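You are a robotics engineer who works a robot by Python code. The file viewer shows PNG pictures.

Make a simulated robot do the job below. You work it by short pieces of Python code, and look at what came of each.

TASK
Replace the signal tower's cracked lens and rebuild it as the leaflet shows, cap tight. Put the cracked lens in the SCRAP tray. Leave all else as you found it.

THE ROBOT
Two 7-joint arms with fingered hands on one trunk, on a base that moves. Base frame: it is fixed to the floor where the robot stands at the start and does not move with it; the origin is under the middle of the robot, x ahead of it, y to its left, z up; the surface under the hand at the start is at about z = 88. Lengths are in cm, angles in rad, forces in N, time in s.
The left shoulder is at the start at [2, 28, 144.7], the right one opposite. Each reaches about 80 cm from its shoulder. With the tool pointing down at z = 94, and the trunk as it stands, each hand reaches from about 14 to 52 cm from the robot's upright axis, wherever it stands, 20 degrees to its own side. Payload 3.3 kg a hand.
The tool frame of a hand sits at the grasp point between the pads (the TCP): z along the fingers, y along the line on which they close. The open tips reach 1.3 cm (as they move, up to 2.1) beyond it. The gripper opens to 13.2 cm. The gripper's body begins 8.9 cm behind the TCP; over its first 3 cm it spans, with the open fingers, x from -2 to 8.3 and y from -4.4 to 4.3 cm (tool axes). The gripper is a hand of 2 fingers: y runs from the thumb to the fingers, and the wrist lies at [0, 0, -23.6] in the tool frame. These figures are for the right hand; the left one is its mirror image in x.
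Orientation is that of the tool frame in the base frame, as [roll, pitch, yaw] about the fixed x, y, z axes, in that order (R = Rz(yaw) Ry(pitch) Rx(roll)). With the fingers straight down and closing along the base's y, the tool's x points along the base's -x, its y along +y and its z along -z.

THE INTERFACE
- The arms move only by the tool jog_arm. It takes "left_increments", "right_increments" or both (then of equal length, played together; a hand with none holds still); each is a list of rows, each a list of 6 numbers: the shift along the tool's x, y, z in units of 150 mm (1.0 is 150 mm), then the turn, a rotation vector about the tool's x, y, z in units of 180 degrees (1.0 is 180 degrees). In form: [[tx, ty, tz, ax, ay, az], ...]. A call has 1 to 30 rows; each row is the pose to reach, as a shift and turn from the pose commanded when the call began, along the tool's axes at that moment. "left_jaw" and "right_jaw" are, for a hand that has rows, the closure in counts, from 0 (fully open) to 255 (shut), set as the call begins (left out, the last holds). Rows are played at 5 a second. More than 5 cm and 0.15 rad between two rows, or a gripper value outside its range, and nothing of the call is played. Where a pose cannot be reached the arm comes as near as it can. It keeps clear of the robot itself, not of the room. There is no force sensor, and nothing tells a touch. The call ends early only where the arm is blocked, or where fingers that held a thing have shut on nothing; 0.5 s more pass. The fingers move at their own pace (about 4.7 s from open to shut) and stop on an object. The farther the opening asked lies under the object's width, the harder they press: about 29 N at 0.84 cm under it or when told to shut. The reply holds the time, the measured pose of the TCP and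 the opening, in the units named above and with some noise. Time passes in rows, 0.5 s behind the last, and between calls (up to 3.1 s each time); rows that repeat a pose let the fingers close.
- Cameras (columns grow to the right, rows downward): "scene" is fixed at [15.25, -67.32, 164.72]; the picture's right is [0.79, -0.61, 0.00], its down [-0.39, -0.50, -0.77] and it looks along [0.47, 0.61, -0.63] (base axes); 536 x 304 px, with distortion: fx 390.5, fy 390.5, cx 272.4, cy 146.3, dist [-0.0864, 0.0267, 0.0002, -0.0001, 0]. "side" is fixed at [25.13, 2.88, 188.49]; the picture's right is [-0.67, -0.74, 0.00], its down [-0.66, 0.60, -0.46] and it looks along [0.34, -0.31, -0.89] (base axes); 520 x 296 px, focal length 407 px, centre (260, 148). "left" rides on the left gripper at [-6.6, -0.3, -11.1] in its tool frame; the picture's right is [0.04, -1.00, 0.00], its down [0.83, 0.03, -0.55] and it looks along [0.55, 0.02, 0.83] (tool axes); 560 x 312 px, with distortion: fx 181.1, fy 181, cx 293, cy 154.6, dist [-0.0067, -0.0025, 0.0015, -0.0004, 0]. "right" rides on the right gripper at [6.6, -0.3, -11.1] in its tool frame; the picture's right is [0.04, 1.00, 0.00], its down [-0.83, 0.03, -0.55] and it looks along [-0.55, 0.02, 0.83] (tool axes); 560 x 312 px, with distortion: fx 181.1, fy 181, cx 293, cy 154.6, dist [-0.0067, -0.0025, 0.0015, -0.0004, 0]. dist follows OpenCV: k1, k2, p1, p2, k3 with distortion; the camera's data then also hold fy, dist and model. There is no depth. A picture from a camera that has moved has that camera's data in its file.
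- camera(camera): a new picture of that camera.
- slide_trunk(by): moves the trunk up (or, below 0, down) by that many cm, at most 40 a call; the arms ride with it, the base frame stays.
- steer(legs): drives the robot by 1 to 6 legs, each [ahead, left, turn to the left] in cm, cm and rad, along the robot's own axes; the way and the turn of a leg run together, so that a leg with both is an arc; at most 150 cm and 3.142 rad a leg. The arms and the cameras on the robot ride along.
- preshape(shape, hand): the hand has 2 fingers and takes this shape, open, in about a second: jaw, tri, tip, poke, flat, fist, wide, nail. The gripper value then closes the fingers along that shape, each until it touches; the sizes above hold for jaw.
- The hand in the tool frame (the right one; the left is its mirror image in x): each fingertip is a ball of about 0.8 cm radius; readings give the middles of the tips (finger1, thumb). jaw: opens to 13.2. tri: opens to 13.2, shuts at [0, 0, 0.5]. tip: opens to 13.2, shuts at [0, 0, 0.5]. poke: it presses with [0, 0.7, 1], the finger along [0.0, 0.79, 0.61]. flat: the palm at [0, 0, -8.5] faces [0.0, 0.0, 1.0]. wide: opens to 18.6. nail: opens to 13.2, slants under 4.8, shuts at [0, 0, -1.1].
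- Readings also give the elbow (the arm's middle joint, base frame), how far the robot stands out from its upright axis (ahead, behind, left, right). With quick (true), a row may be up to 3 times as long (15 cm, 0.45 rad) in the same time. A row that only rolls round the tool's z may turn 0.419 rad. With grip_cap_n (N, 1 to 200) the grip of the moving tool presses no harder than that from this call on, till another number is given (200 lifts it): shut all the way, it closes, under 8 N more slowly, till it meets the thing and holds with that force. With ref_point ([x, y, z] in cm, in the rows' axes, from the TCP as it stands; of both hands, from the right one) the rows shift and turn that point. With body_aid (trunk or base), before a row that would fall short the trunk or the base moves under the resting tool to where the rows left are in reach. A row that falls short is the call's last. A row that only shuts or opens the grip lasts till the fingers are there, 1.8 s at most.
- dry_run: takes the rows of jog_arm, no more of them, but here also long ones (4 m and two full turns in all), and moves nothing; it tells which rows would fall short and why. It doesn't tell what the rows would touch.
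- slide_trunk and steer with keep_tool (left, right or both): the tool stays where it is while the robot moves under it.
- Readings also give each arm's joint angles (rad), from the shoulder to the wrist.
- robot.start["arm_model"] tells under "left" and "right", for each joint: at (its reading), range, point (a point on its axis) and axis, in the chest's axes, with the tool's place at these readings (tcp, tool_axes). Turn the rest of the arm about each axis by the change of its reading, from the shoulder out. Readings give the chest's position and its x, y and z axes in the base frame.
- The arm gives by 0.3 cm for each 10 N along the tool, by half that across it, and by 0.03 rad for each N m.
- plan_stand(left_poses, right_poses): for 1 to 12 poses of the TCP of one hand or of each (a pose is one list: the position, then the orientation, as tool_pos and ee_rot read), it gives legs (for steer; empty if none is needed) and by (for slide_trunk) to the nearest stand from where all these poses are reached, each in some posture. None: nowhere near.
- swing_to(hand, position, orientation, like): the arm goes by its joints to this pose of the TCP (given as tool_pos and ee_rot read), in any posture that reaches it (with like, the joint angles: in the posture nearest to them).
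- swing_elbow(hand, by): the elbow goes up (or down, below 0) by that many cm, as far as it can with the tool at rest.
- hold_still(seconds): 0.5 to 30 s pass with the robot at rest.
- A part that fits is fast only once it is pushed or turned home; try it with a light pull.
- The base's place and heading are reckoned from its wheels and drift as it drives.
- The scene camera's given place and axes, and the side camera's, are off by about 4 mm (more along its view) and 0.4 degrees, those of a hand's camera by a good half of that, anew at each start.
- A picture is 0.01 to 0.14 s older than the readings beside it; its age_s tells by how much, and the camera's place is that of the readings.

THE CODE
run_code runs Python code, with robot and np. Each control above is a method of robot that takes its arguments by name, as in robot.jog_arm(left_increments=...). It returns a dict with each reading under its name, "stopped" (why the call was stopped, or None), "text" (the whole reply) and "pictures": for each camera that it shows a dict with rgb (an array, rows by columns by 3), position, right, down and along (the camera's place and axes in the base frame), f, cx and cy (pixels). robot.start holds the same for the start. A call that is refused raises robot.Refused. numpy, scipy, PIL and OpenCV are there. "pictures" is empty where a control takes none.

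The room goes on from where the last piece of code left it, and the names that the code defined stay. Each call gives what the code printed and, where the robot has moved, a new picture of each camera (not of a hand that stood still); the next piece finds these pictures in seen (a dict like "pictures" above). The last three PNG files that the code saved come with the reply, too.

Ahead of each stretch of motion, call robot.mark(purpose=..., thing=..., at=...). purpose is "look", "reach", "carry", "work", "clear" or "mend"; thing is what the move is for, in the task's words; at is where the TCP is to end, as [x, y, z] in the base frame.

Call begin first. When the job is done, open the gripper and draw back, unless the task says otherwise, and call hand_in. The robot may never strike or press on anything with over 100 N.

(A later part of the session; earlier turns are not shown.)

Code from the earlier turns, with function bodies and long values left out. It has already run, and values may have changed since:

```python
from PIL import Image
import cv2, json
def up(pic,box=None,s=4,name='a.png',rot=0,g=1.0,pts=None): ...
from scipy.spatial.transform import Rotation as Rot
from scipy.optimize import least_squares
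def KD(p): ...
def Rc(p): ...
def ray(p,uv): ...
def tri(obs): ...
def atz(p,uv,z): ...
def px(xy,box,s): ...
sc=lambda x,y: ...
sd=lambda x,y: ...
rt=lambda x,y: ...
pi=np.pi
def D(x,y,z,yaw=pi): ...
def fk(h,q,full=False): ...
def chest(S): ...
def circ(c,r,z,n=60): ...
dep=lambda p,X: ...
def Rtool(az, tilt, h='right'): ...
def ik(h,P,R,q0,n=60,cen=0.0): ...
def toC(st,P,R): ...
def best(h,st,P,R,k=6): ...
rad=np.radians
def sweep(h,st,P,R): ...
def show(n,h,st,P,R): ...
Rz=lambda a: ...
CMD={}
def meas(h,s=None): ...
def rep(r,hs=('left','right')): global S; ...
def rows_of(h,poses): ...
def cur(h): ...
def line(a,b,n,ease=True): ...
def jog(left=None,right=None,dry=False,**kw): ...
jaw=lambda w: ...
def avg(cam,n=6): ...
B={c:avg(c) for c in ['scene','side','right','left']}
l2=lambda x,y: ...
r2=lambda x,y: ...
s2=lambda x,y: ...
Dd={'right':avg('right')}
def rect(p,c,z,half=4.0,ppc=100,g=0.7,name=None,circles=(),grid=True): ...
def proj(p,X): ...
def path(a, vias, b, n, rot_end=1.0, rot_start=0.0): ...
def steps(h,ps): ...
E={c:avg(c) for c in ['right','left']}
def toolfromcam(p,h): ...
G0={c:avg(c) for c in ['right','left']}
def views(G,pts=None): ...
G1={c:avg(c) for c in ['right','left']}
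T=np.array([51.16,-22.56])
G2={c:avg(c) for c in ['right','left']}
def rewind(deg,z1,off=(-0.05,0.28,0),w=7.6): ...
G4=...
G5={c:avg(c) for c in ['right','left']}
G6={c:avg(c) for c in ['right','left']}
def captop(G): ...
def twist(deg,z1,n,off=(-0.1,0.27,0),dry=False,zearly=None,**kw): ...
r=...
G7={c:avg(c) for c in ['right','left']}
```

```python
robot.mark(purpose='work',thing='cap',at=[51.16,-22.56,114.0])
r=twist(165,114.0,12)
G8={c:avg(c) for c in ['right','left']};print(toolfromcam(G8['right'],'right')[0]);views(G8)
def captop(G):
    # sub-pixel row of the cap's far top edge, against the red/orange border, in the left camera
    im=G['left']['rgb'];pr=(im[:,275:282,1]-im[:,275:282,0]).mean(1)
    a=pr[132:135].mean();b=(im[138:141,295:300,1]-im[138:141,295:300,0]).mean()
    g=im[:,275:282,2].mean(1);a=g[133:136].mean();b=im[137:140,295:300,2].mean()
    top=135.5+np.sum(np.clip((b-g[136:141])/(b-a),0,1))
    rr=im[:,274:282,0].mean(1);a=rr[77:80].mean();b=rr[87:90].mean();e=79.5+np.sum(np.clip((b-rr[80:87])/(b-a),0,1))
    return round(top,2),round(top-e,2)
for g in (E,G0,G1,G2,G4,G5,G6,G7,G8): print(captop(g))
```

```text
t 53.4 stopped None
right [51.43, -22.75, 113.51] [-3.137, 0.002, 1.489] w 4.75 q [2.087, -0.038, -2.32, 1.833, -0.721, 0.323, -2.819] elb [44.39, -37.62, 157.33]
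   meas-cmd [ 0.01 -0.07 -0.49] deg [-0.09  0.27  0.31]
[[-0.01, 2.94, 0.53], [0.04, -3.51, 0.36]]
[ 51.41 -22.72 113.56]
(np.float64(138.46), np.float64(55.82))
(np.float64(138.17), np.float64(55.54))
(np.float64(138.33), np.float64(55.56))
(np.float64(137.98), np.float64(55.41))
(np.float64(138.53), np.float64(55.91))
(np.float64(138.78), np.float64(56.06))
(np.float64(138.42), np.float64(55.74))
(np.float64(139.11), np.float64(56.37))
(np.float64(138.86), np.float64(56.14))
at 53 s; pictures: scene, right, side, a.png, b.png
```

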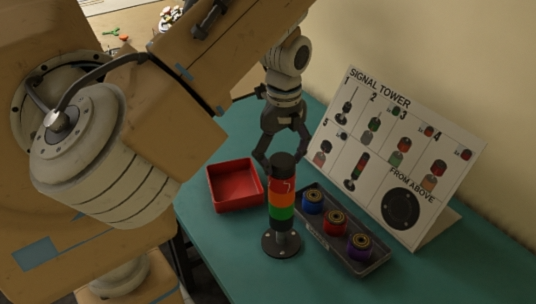

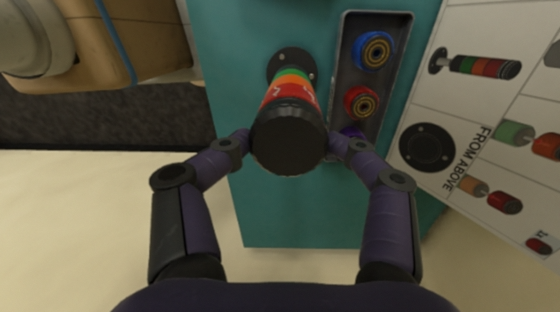

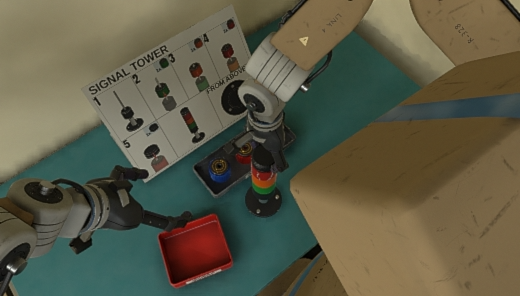

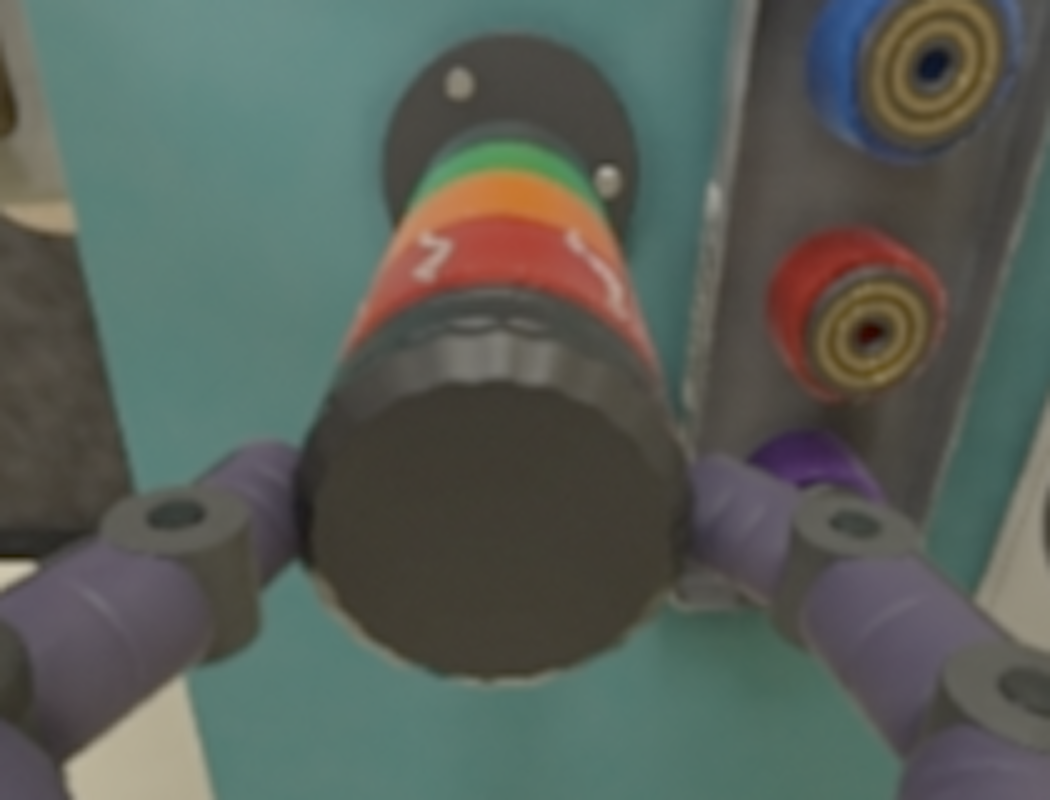

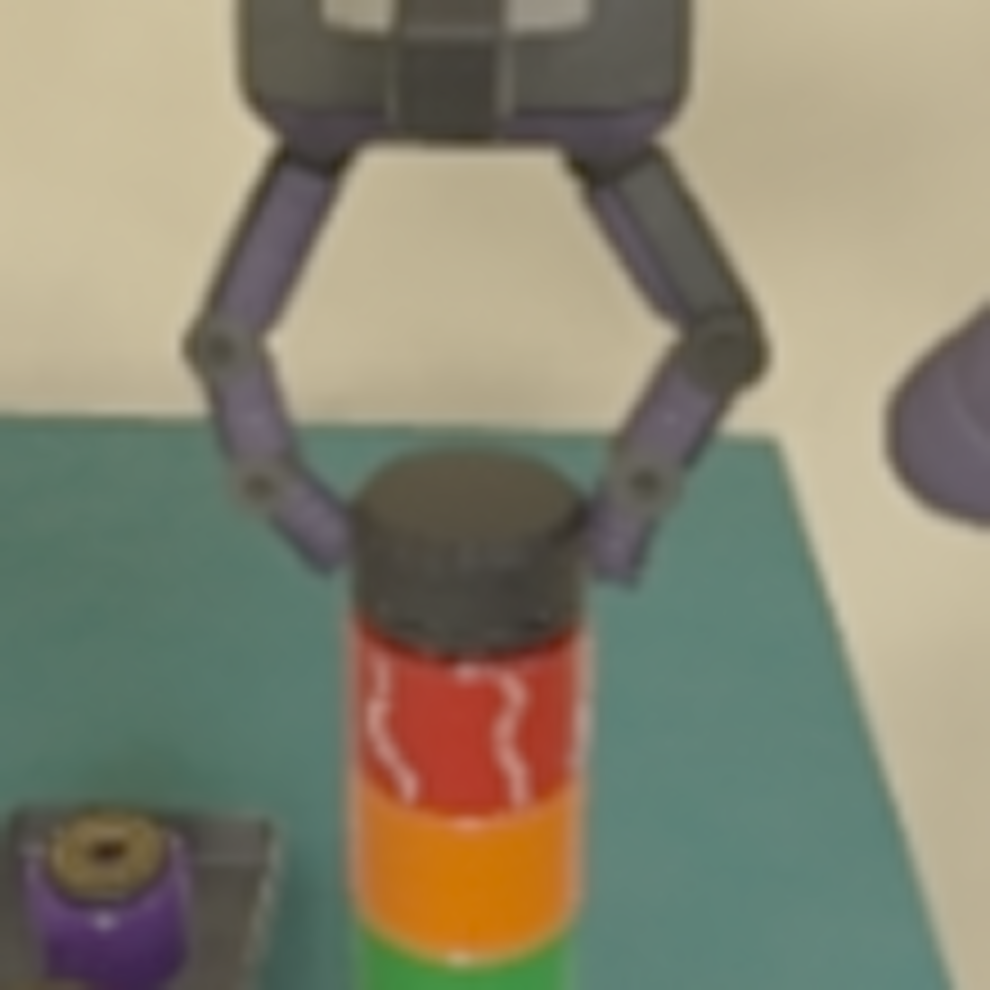

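```python
def strip(Gs,name='a.png',box=(262,112,296,144),s=8,cam='left'):
    ims=[]
    for G in Gs:
        im=cv2.resize(G[cam]['rgb'][box[1]:box[3],box[0]:box[2]].astype(np.float32),None,fx=s*0.6,fy=s*2,interpolation=cv2.INTER_CUBIC)
        ims.append(np.rot90((255*(np.clip(im,0,255)/255)**0.55).astype(np.uint8),2))
    Image.fromarray(np.hstack(ims)).save(name)
strip([E,G1,G2,G5,G6,G7,G8])
def captop(G):
    Y=G['left']['rgb']@[0.299,0.587,0.114];g=Y[:,274:283].mean(1);a=g[133:136].mean();b=Y[139:141,262:266].mean()*.5+Y[138:140,292:296].mean()*.5
    r_=(g[134:142]/a).round(2);return r_
for g in (E,G0,G1,G2,G4,G5,G6,G7,G8): print(captop(g))
```

```text
[1.   1.03 1.05 1.08 1.26 1.56 1.6  1.62]
[1.   1.03 1.06 1.08 1.26 1.58 1.63 1.64]
[1.   1.03 1.06 1.08 1.18 1.45 1.59 1.64]
[1.   1.02 1.05 1.07 1.14 1.41 1.6  1.64]
[1.   1.02 1.05 1.07 1.16 1.48 1.72 1.76]
[1.   1.02 1.05 1.07 1.12 1.35 1.59 1.67]
[1.   1.02 1.05 1.07 1.1  1.28 1.53 1.63]
[1.   1.02 1.05 1.07 1.09 1.21 1.46 1.65]
[1.   1.02 1.04 1.06 1.08 1.16 1.41 1.62]
at 53 s; pictures: a.png
```

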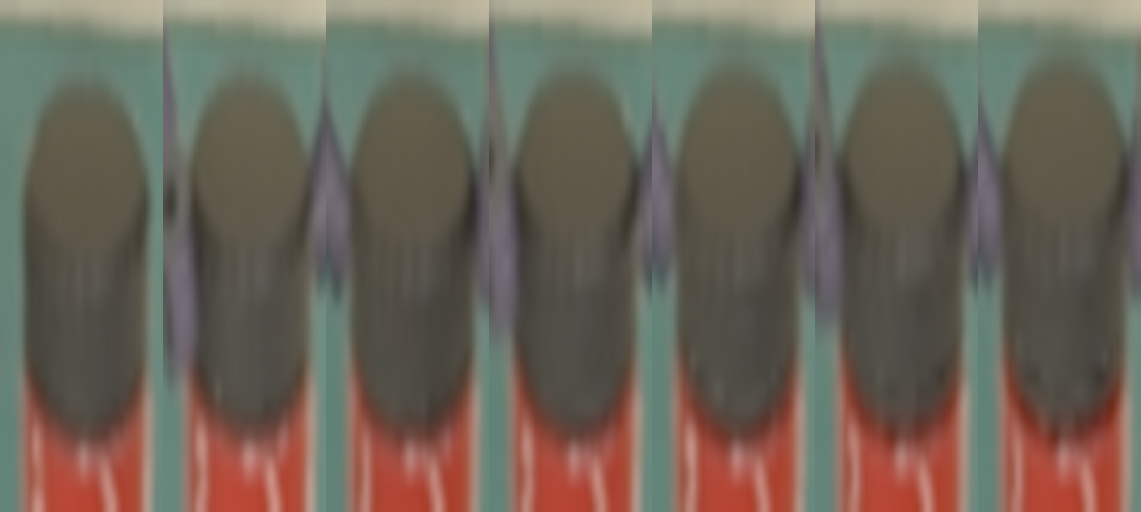

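```python
robot.mark(purpose='reach',thing='cap',at=[51.16,-22.56,113.47])
r=rewind(-330,113.47)
if not r['stopped']:
    r=jog(right=[CMD['right']],right_jaw=255);print(r['right_fingertips'])
    if 4.5<r['right_width']<5.3:
        robot.mark(purpose='work',thing='cap',at=[51.16,-22.56,114.0])
        r=twist(165,114.0,12,zearly=113.7)
G9={c:avg(c) for c in ['right','left']};print(toolfromcam(G9['right'],'right')[0]);views(G9);print(captop(G9))
```

```text
t 57.9 stopped None
right [51.54, -22.46, 113.51] [-3.138, -0.001, 2.011] w 7.75 q [1.787, 0.112, -1.892, 1.74, -1.244, 0.164, 2.752] elb [47.03, -41.52, 150.3]
   meas-cmd [0.11 0.03 0.04] deg [-0.04  0.21  0.22]
t 59.9 stopped None
right [51.41, -22.41, 113.37] [-3.138, -0.002, 2.013] w 4.78 q [1.785, 0.112, -1.892, 1.745, -1.243, 0.161, 2.752] elb [47.22, -41.5, 150.14]
   meas-cmd [-0.02  0.08 -0.1 ] deg [0.02 0.24 0.34]
[[-0.03, 2.9, 0.48], [0.0, -3.44, 0.41]]
t 62.9 stopped None
right [50.85, -22.6, 113.95] [3.139, 0.004, -1.399] w 4.72 q [2.033, 0.016, -2.215, 1.841, -0.846, 0.29, 0.038] elb [45.27, -38.73, 156.36]
   meas-cmd [-0.03 -0.09 -0.05] deg [ 0.2   0.19 -0.16]
[[-0.03, 2.9, 0.48], [0.0, -3.44, 0.41]]
[ 50.91 -22.57 114.  ]
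[1.01 1.02 1.04 1.06 1.08 1.11 1.13 1.12]
at 63 s; pictures: scene, right, side, a.png, b.png
```

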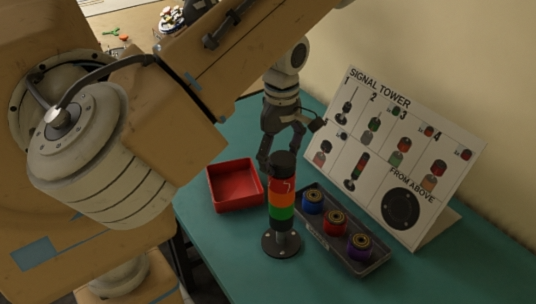

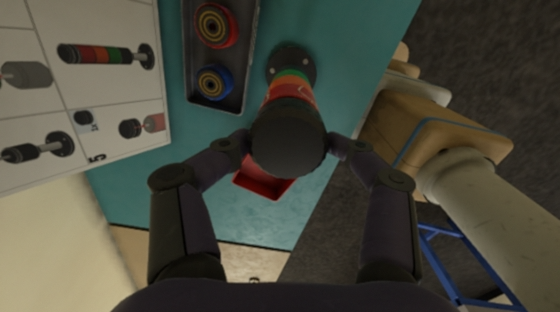

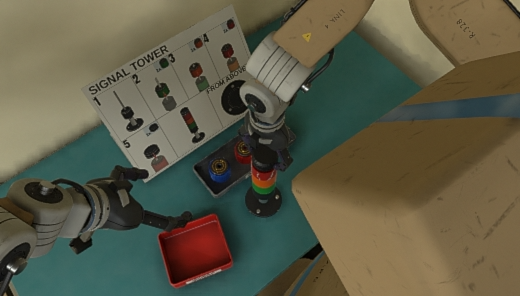

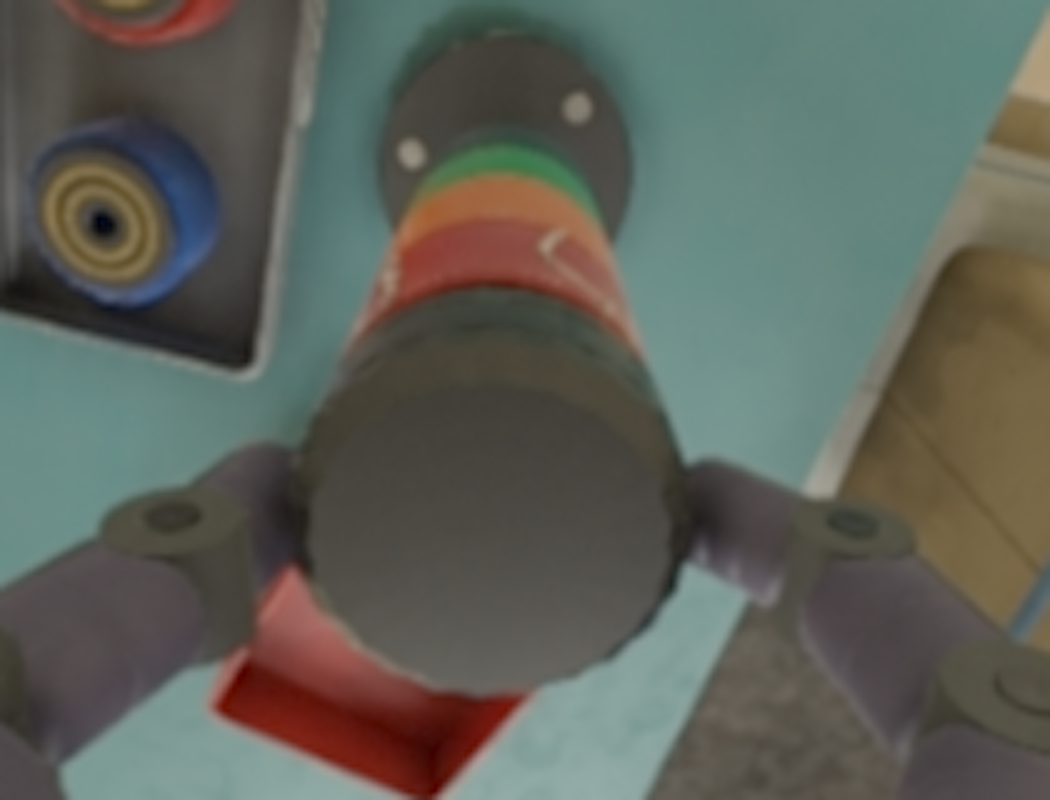

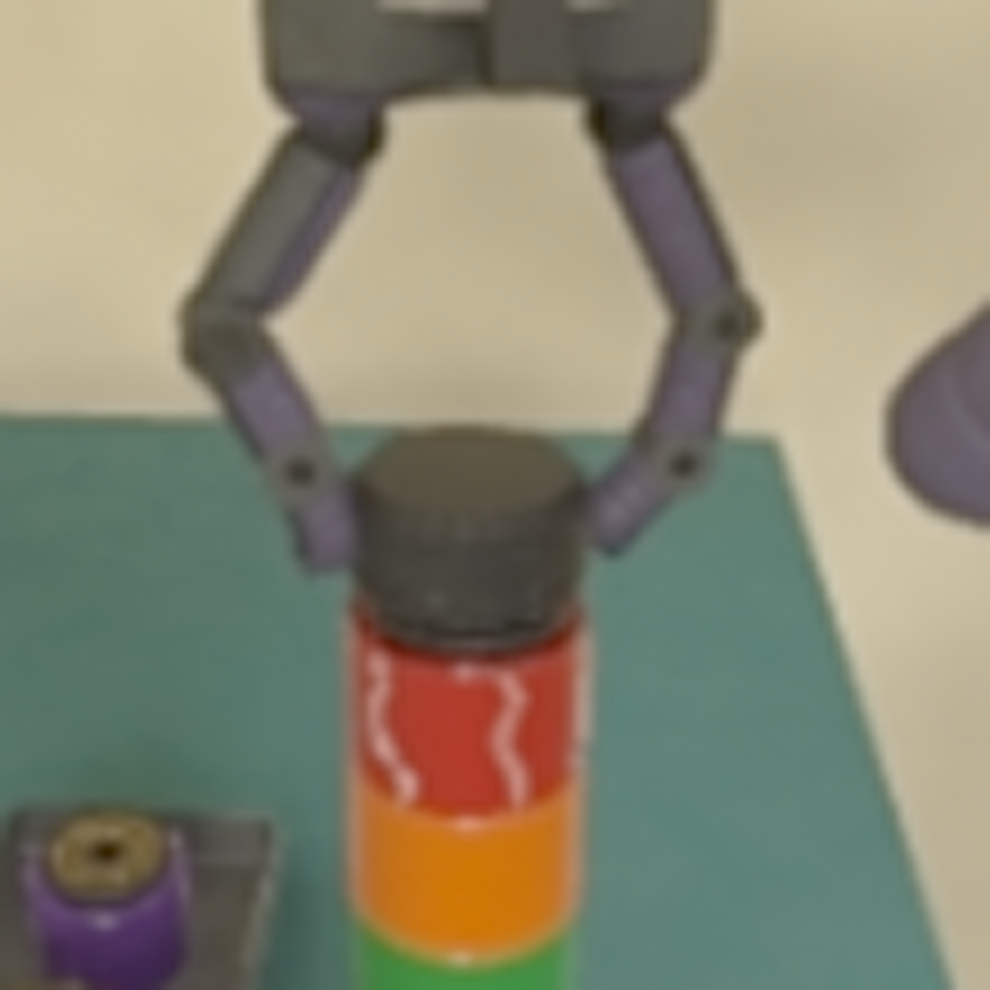

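```python
p0,R0=cur('right');Rpark=Rtool(rad(200),0)
print(np.degrees(np.arctan2(R0[1,0],R0[0,0])))
ps=[(p0+[0,0,0.6],R0),(p0+[0,0,1.5],R0)]
ps+=path(ps[-1],[p0+[0,0,5.5],[50.5,-32,119]],([50,-41,113],Rpark),14,1.0,0.05)
print(steps('right',ps),[p.round(1).tolist() for p,_ in ps])
jog(right=ps,dry=True)
robot.mark(purpose='carry',thing='cap',at=[50,-41,113])
r=jog(right=ps)
H={c:avg(c) for c in ['right','left','side']}
up(H['left'],(230,80,330,190),9,'b.png',2,g=0.6);up(H['side'],(230,90,350,220),8,'a.png',0,g=0.6)
```

```text
-80.00000000000001
(np.float64(2.22025094629854), 0.13069213978413885) [[50.9, -22.5, 114.6], [50.9, -22.5, 115.5], [50.9, -22.6, 116.0], [50.9, -22.8, 116.6], [50.8, -23.2, 117.1], [50.8, -24.0, 117.6], [50.8, -25.2, 117.9], [50.7, -26.6, 118.1], [50.6, -28.4, 118.0], [50.5, -30.3, 117.7], [50.4, -32.4, 117.1], [50.3, -34.5, 116.4], [50.2, -36.5, 115.5], [50.1, -38.3, 114.6], [50.1, -39.8, 113.7], [50.0, -41.0, 113.0]]
every row is in reach
right fingertips at the last pose, as now bent (base frame): [[49.0, -38.3, 112.5], [51.2, -44.3, 112.6]]
t 67.2 stopped None
right [49.81, -40.99, 112.99] [-3.141, 0.0, -2.79] w 4.72 q [1.976, 0.663, -2.21, 2.089, -1.089, 0.091, 0.993] elb [41.36, -57.02, 152.41]
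   meas-cmd [-0.19  0.01 -0.01] deg [-0.03 -0.01  0.14]
at 67 s; pictures: scene, right, side, b.png, a.png
```

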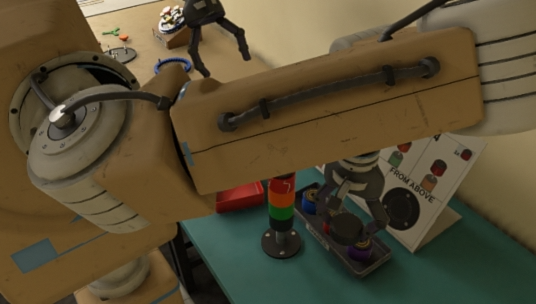

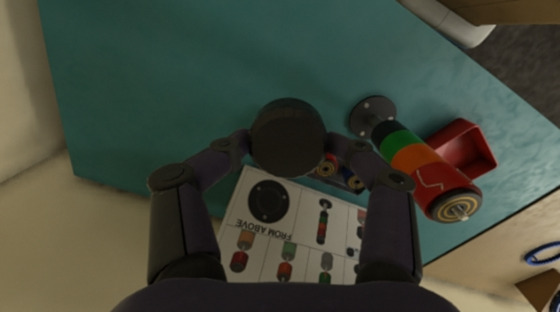

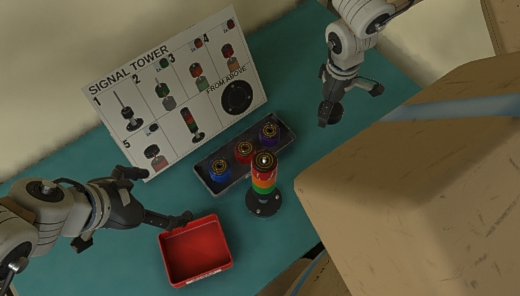

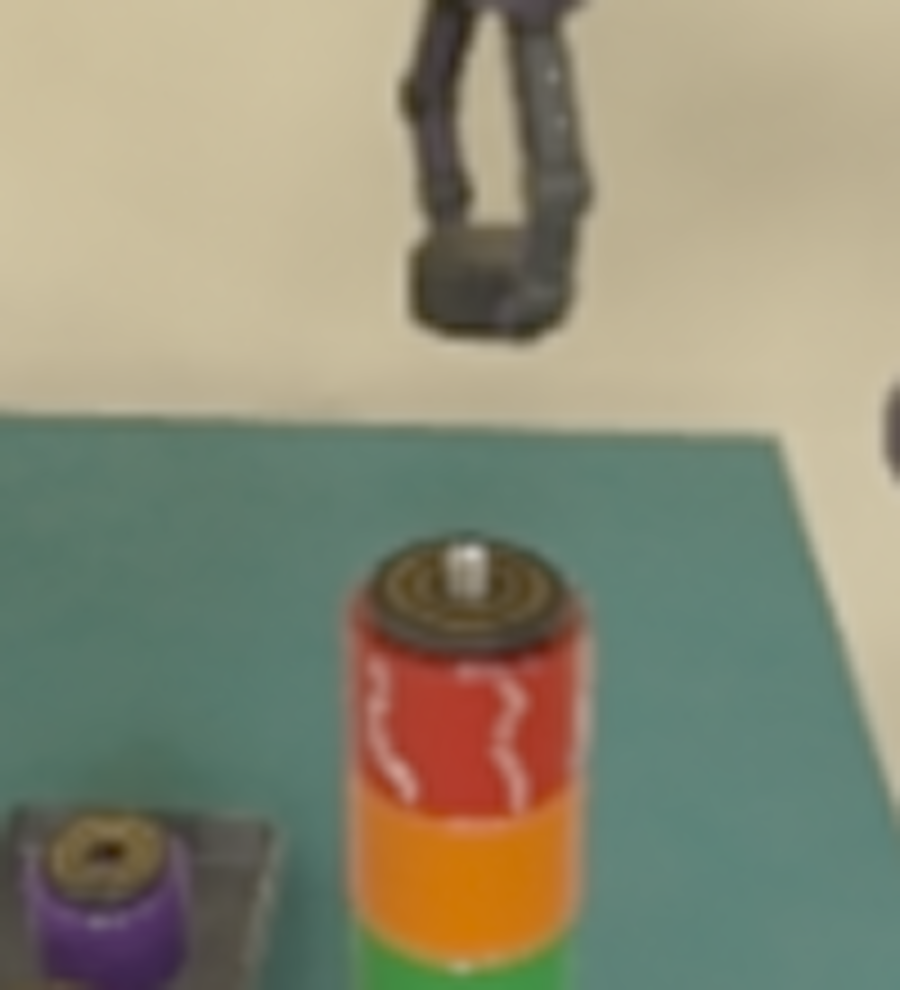

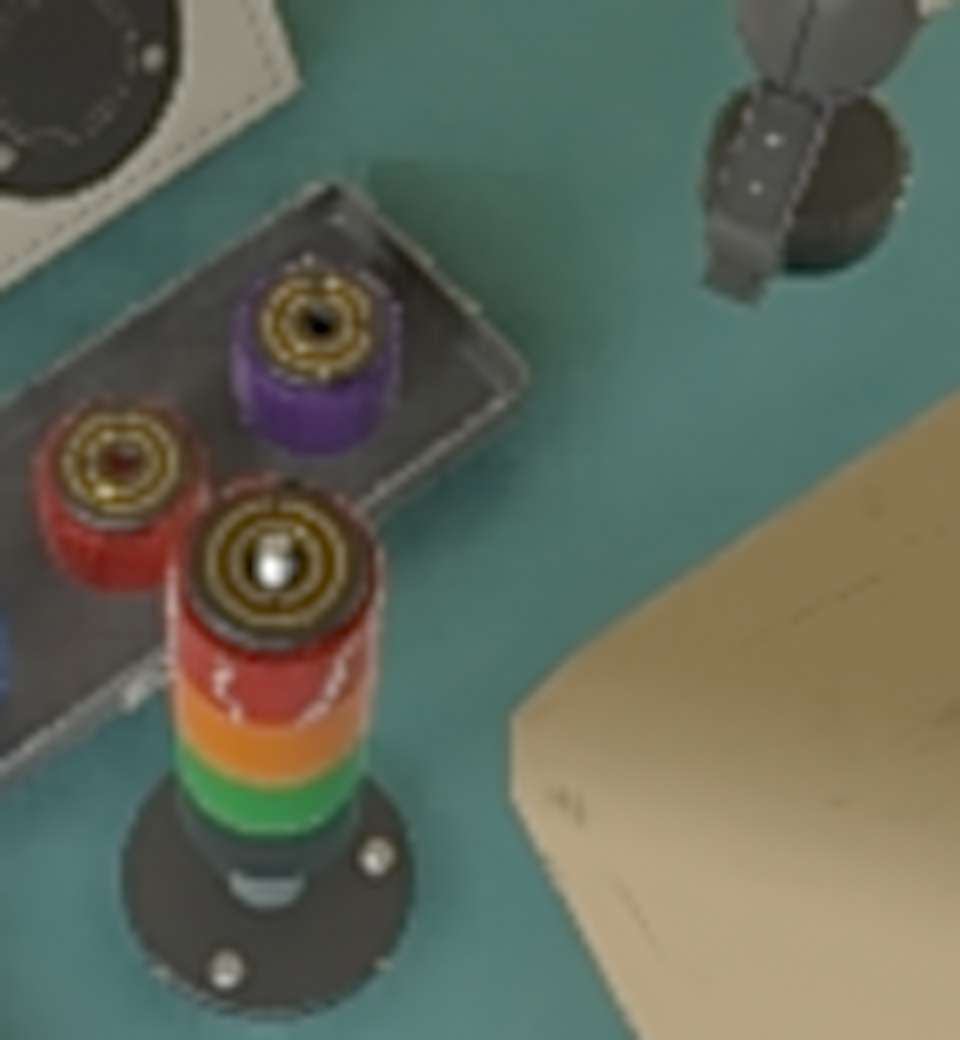

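```python
c5=lambda x,y:px((x,y),(190,40),5)
OB=[(E,{'s2':c5(516,81),'blue':c5(909,291),'red':c5(760,482)}),
(G0,{'s2':c5(506,68),'blue':c5(904,278)}),
(G1,{'s3':c5(417,124),'s1':c5(592,122),'blue':c5(72,119)}),
(G2,{'s2':c5(452,75),'s3':c5(603,173),'blue':c5(933,53),'red':c5(869,326)}),
(G4,{'s2':c5(526,71),'blue':c5(867,348)}),
(G5,{'s3':c5(412,145),'s1':c5(584,108),'blue':c5(90,198)}),
(G6,{'s2':c5(456,82),'s3':c5(606,180),'blue':c5(932,62),'red':c5(870,331)}),
(G7,{'s3':c5(412,157),'s1':c5(580,112),'blue':c5(97,226)}),
(G8,{'s2':c5(459,84),'s3':c5(608,181),'blue':c5(935,66),'red':c5(871,334)}),
(G9,{'s3':c5(412,153),'s1':c5(577,107),'blue':c5(101,223)}),
(Dd,{k:px(v,(235,160),8) for k,v in {'s1':(150,370),'blue':(668,406),'red':(544,658),'purple':(402,943)}.items()}),
(B,{k:px(v,(300,50),6) for k,v in {'s1':(438,158),'s2':(568,170),'s3':(463,281),'purple':(182,467),'red':(348,483),'blue':(510,498)}.items()})]
def fixcam(p,x):
    q=dict(p);R=Rc(p);q['position']=p['position']+R.T@x[:3];R2=Rot.from_rotvec(x[3:6]).as_matrix()@R
    q['right'],q['down'],q['along']=R2;return q
names=['s1','s2','s3','blue','red','purple'];X0=np.array([[49.1,-25.6,88.7],[49.5,-19.4,88.7],[54.9,-22.8,88.7],[64.4,-19.3,92.8],[63.9,-27.6,92.8],[63.4,-36,92.8]])
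def res(v):
    x=v[:6];X=dict(zip(names,v[6:].reshape(-1,3)));o=[x[:3]/0.15,x[3:]/0.003]
    for G,ob in OB:
        p=fixcam(G['right'],x)
        for k,uv in ob.items():o.append((proj(p,X[k])[0]-uv)/0.6)
    o.append(((X['s1']+X['s2']+X['s3'])[:2]/3-T)/0.05)
    return np.concatenate(o)
sol=least_squares(res,np.r_[np.zeros(6),X0.ravel()]);xr=sol.x[:6]
print(xr[:3],np.degrees(xr[3:]),np.sqrt(np.mean(sol.fun**2))*0.6);print(sol.x[6:].reshape(-1,3))
print(np.sqrt(np.diag(np.linalg.inv(sol.jac.T@sol.jac))))
pr_=fixcam(H['right'],xr)
pts=np.vstack([circ(T,2.35,111.5),circ(T,2.87,107.2),circ(T,0.4,112.5,12),circ(T,2.87,111.0)])
up(pr_,(390,140,500,235),10,'a.png',g=0.6,pts=proj(pr_,pts))
up(H['left'],(250,90,310,140),18,'b.png',2,g=0.6,pts=proj(H['left'],pts))
pl=fixcam(G8['right'],xr)
up(pl,(190,40,400,200),5,'c.png',g=0.6,pts=proj(pl,np.vstack([circ(T,2.3,114.15),circ(T,2.87,107.2),circ(T,2.87,103),circ(T,5,88.5),circ(sol.x[18:20],2.35,sol.x[20],30),circ(sol.x[18:20],2.87,88.3,30)])))
```

```text
[0.1  0.02 0.04] [ 0.22 -0.05 -0.01] 0.3162358377149242
[[ 49.14 -25.47  88.68]
 [ 49.5  -19.35  88.75]
 [ 54.75 -22.72  88.93]
 [ 64.37 -19.01  92.96]
 [ 63.95 -27.51  92.76]
 [ 63.41 -36.02  92.61]]
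[0.09 0.1  0.09 0.   0.   0.   0.06 0.07 0.45 0.05 0.05 0.33 0.05 0.04 0.29 0.1  0.04 0.25 0.11 0.08 0.25 0.23 0.12 0.56]
at 67 s; pictures: a.png, b.png, c.png
```

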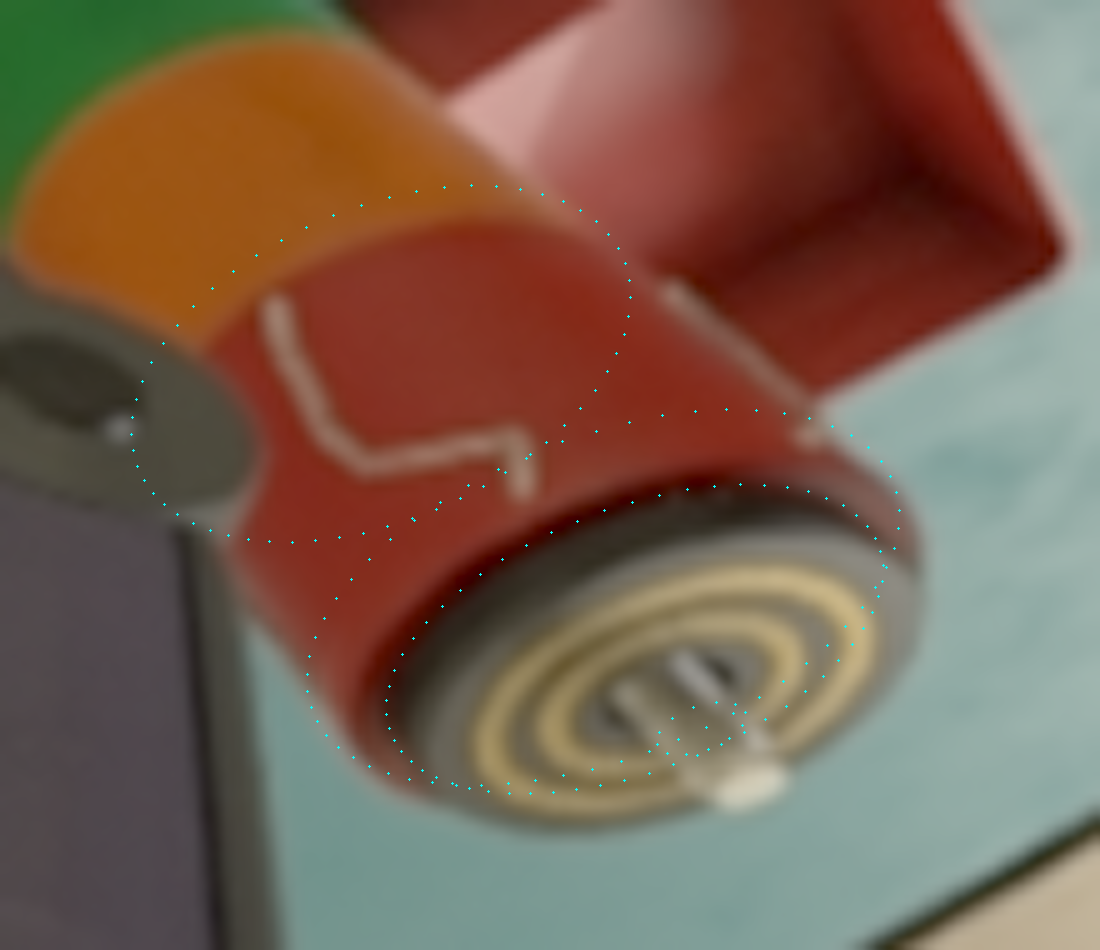

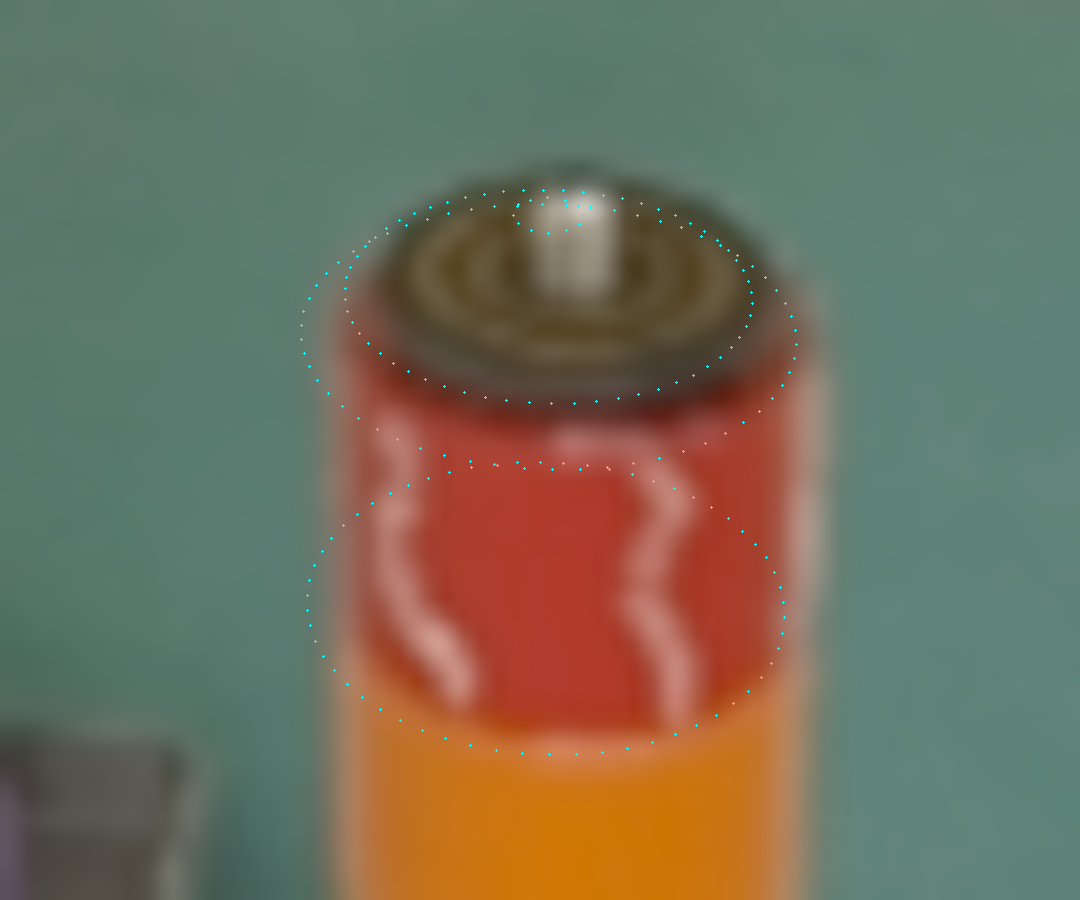

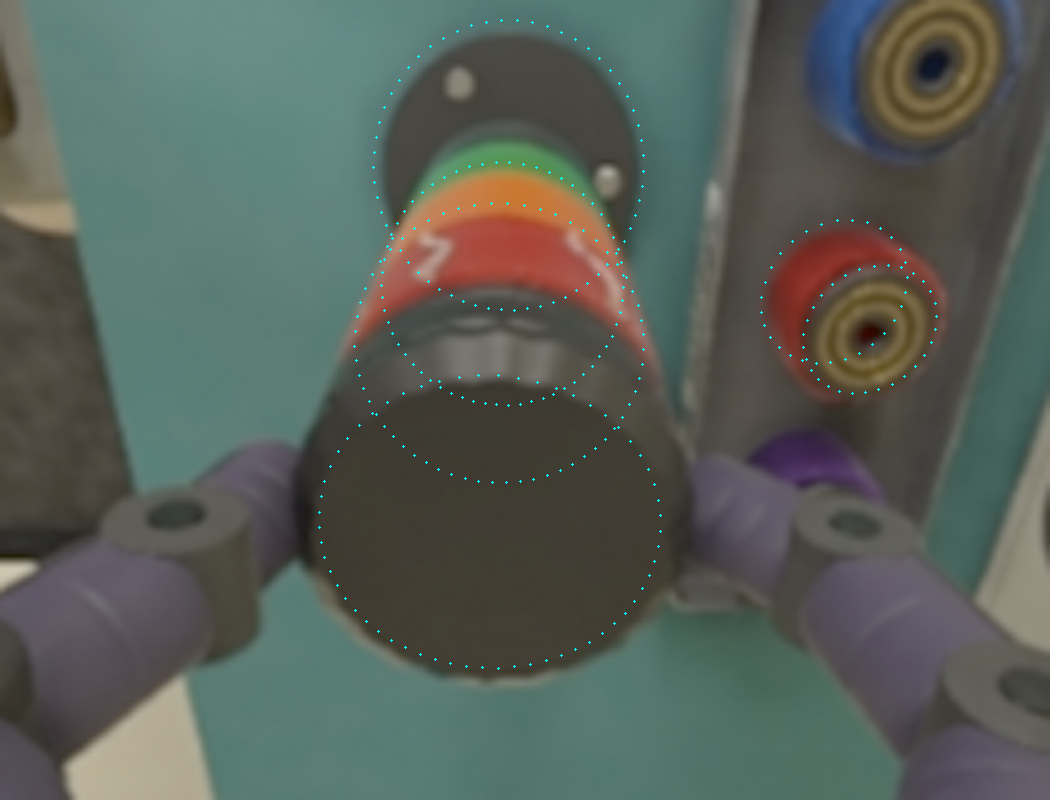

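```python
def onaxis(p,uv,c):
    o,d=ray(p,uv);t=((np.array(c)-o[:2])@d[:2])/(d[:2]@d[:2]);return o+t*d
print(onaxis(pr_,px((672,690),(390,140),10),T),onaxis(pr_,px((747,787),(390,140),10),T))
print(onaxis(H['left'],px((1079-574,899-275),(250,90),18),T),onaxis(H['left'],px((1079-577,899-203),(250,90),18),T))
robot.mark(purpose='carry',thing='cap',at=[50,-41,103])
r=robot.slide_trunk(by=-10)
for h in CMD: CMD[h]=(CMD[h][0]+[0,0,-10],CMD[h][1])
rep(r);print(r['text'])
```

```text
[ 51.12 -22.55 112.05] [ 51.21 -22.58 113.16]
[ 50.85 -22.55 111.71] [ 50.83 -22.55 112.66]
t 69.0 stopped None
left [52.8, -1.43, 116.11] [3.138, -0.611, -1.485] w 8.95 q [1.475, 0.73, -1.103, 2.025, -1.356, 0.216, -0.127] elb [41.75, 32.91, 133.74]
   meas-cmd [-0.2   0.07  0.11] deg [-0.02  0.17 -0.2 ]
right [49.95, -41.06, 103.12] [-3.141, 0.0, -2.79] w 4.72 q [1.653, 0.764, -1.714, 2.056, -1.464, 0.005, 0.935] elb [41.3, -59.24, 136.34]
   meas-cmd [-0.05 -0.06  0.12] deg [-0.03 -0.01  0.14]
clock: 69.0
left_tool_pos: [52.8, -1.43, 116.11]
left_ee_rot: [3.138, -0.611, -1.485]
left_width: 8.95
left_shape: jaw
left_fingertips: [[0.01, 5.34, 0.49], [-0.02, -5.4, 0.29]]
left_joint angles: [1.475, 0.73, -1.103, 2.025, -1.356, 0.216, -0.127]
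left_elbow: [41.75, 32.91, 133.74]
right_tool_pos: [49.95, -41.06, 103.12]
right_ee_rot: [-3.141, 0.0, -2.79]
right_width: 4.72
right_shape: jaw
right_fingertips: [[-0.03, 2.9, 0.48], [0.0, -3.44, 0.41]]
right_joint angles: [1.653, 0.764, -1.714, 2.056, -1.464, 0.005, 0.935]
right_elbow: [41.3, -59.24, 136.34]
trunk travel left (down, up): [-62.8, 13.3]
robot x, y, heading: [16.27, -12.8, -0.003]
stands out: [43.9, 29.9, 52.6, 52.5]
chest position: [16.93, -12.94, 134.48]
chest axes: [[1.0, -0.0005, -0.0067], [0.0005, 1.0, 0.0001], [0.0067, -0.0001, 1.0]]
at 69 s; pictures: scene, right, left, side
```

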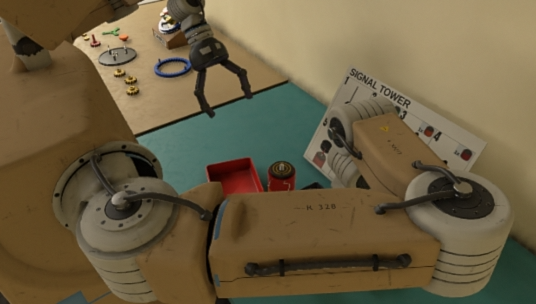

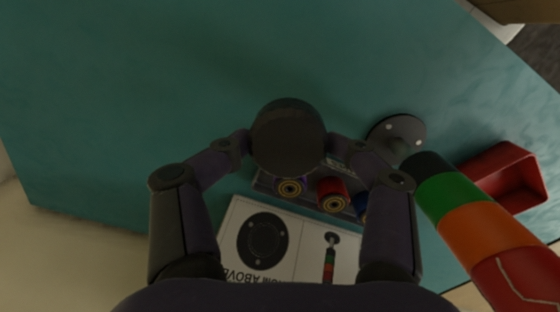

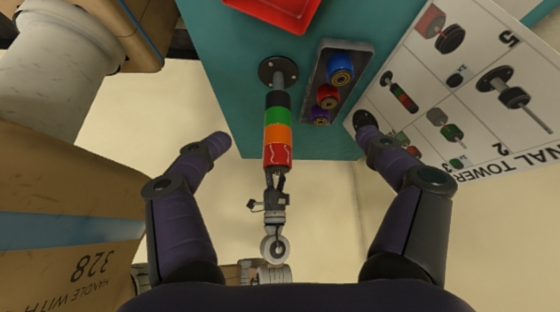

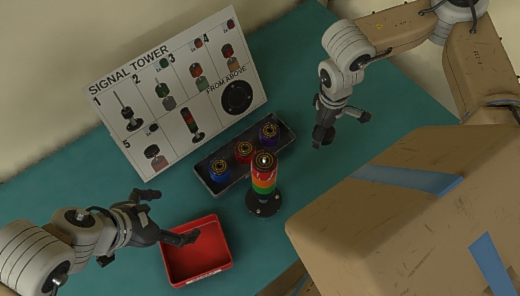

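```python
I_={c:avg(c) for c in ['right','left']}
RLg=Rtool(rad(-60),rad(35),'left')@Rz(pi)
pLg=np.r_[T[0]-0.05,T[1],110.0]-RLg@np.array([0,-0.22,0.55]);print(pLg)
f=np.array([np.cos(rad(-65)),np.sin(rad(-65)),0])
Lp=path(cur('left'),[pLg-8*f+[0,0,1.5]],(pLg,RLg),14,0.85)
Rp=path(cur('right'),[[50,-41,92]],([50,-41,89.65],Rpark),14)
print(steps('left',Lp),steps('right',Rp))
jog(left=Lp+[(pLg+[0,0,7],RLg)],right=Rp+[Rp[-1]],dry=True)
up(I_['left'],(230,50,330,215),6,'b.png',2,g=0.6)
pr_=fixcam(I_['right'],xr)
up(pr_,(300,100,560,312),4,'a.png',g=0.6,pts=proj(pr_,np.vstack([circ(T,2.85,107.7),circ(T,2.85,103.4),circ(T,2.85,99.1),circ(T,4.7,88.2)])))
```

```text
[ 50.76 -22.4  110.45]
(np.float64(2.0873411629347034), 0.04564615176284256) (np.float64(1.4084869771523927), 5.3837285207300726e-17)
every row is in reach
left fingertips at the last pose, as now bent (base frame): [[46.1, -25.2, 117.1], [55.3, -19.8, 117.2]]
right fingertips at the last pose, as now bent (base frame): [[49.0, -38.3, 89.2], [51.2, -44.3, 89.3]]
at 69 s; pictures: scene, side, b.png, a.png
```

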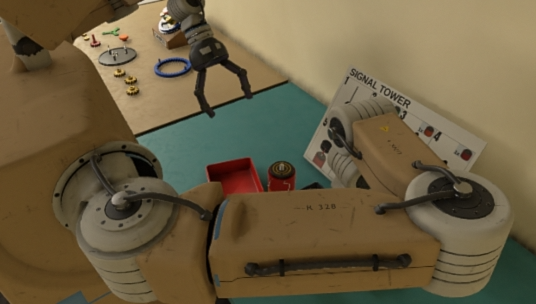

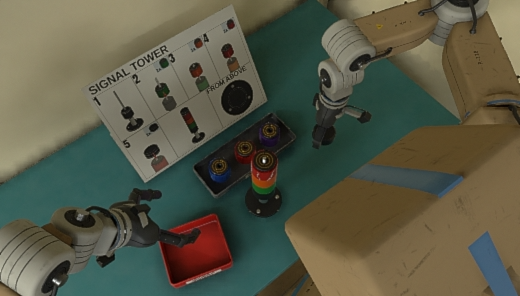

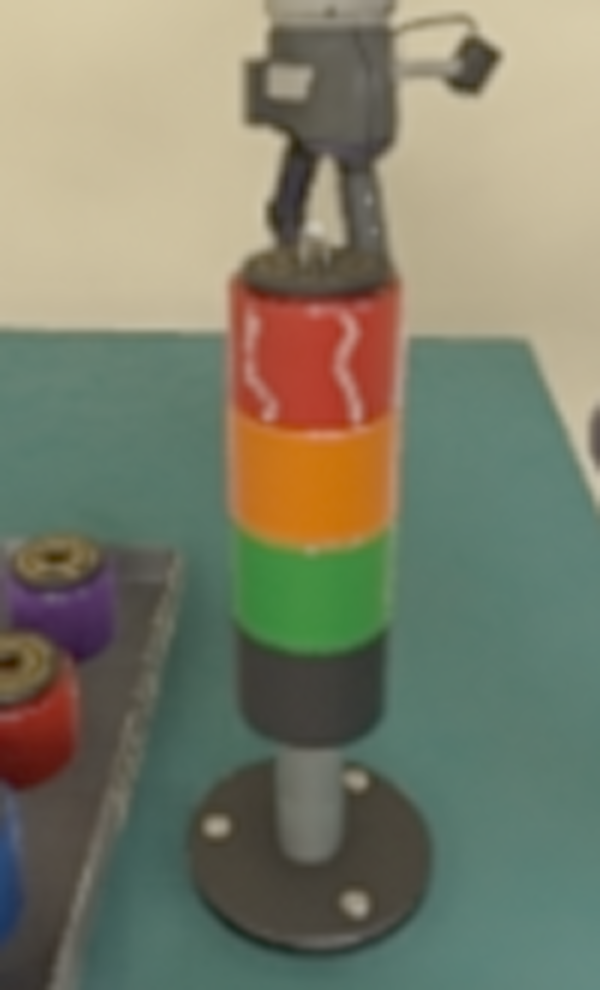

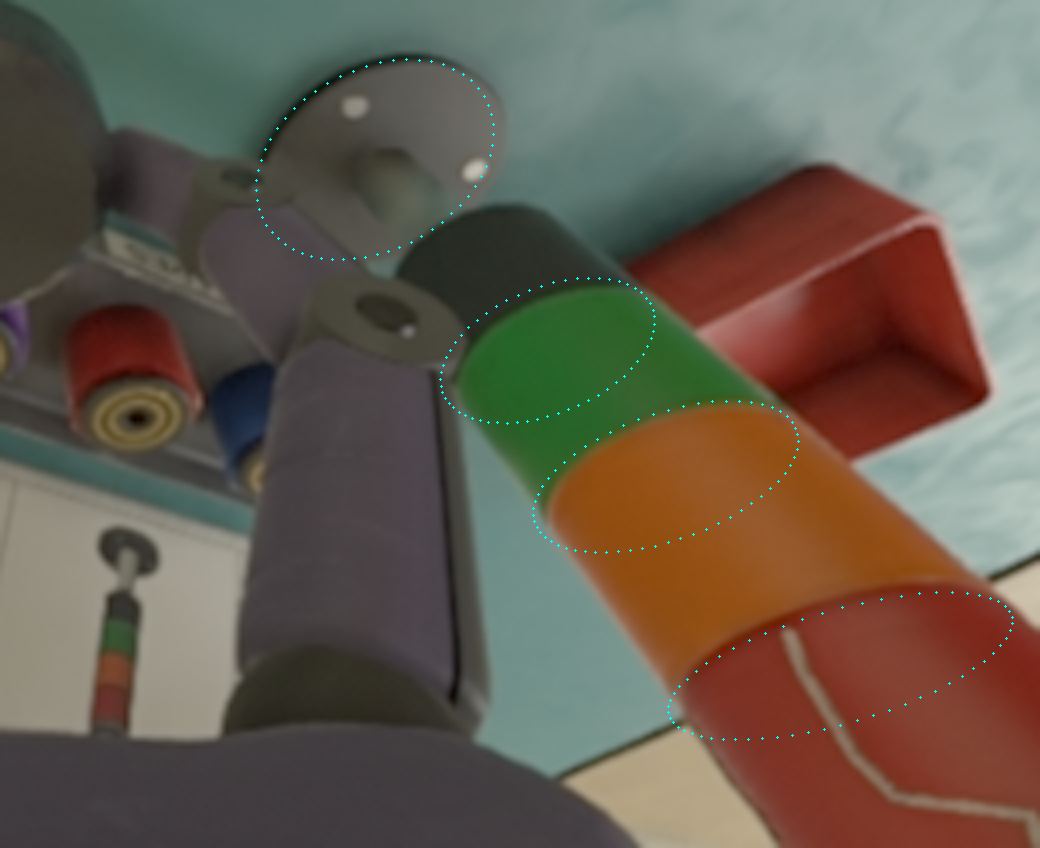

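```python
robot.mark(purpose='carry',thing='cap',at=[50,-41,89.65])
r=jog(left=Lp,right=Rp);print(r['right_fingertips'],r['chest position'])
J={c:avg(c) for c in ['right','left']};print(toolfromcam(J['right'],'right')[0],toolfromcam(J['left'],'left')[0])
pts=np.vstack([circ(T,2.8,107.55),circ(T,2.35,111.8)])
up(J['left'],(180,30,410,220),5,'b.png',2,g=0.6,pts=proj(J['left'],pts))
up(J['right'],(190,40,400,200),5,'a.png',g=0.6)
```

```text
t 73.0 stopped None
left [50.51, -22.25, 110.35] [3.141, -0.611, -1.047] w 8.95 q [1.613, -0.003, -1.534, 1.89, -1.169, -0.405, 0.77] elb [47.6, 12.31, 135.92]
   meas-cmd [-0.25  0.15 -0.1 ] deg [-0.02  0.02 -0.01]
right [50.0, -41.15, 89.69] [3.14, 0.0, -2.79] w 4.72 q [1.44, 0.663, -2.019, 1.801, -1.072, -0.222, 0.756] elb [42.35, -56.69, 130.35]
   meas-cmd [ 0.   -0.15  0.04] deg [0.09 0.03 0.14]
[[-0.03, 2.9, 0.48], [0.0, -3.44, 0.41]] [16.85, -13.04, 134.63]
[ 50.04 -41.    89.53] [ 50.44 -22.31 110.43]
at 73 s; pictures: scene, right, left, side, b.png, a.png
```

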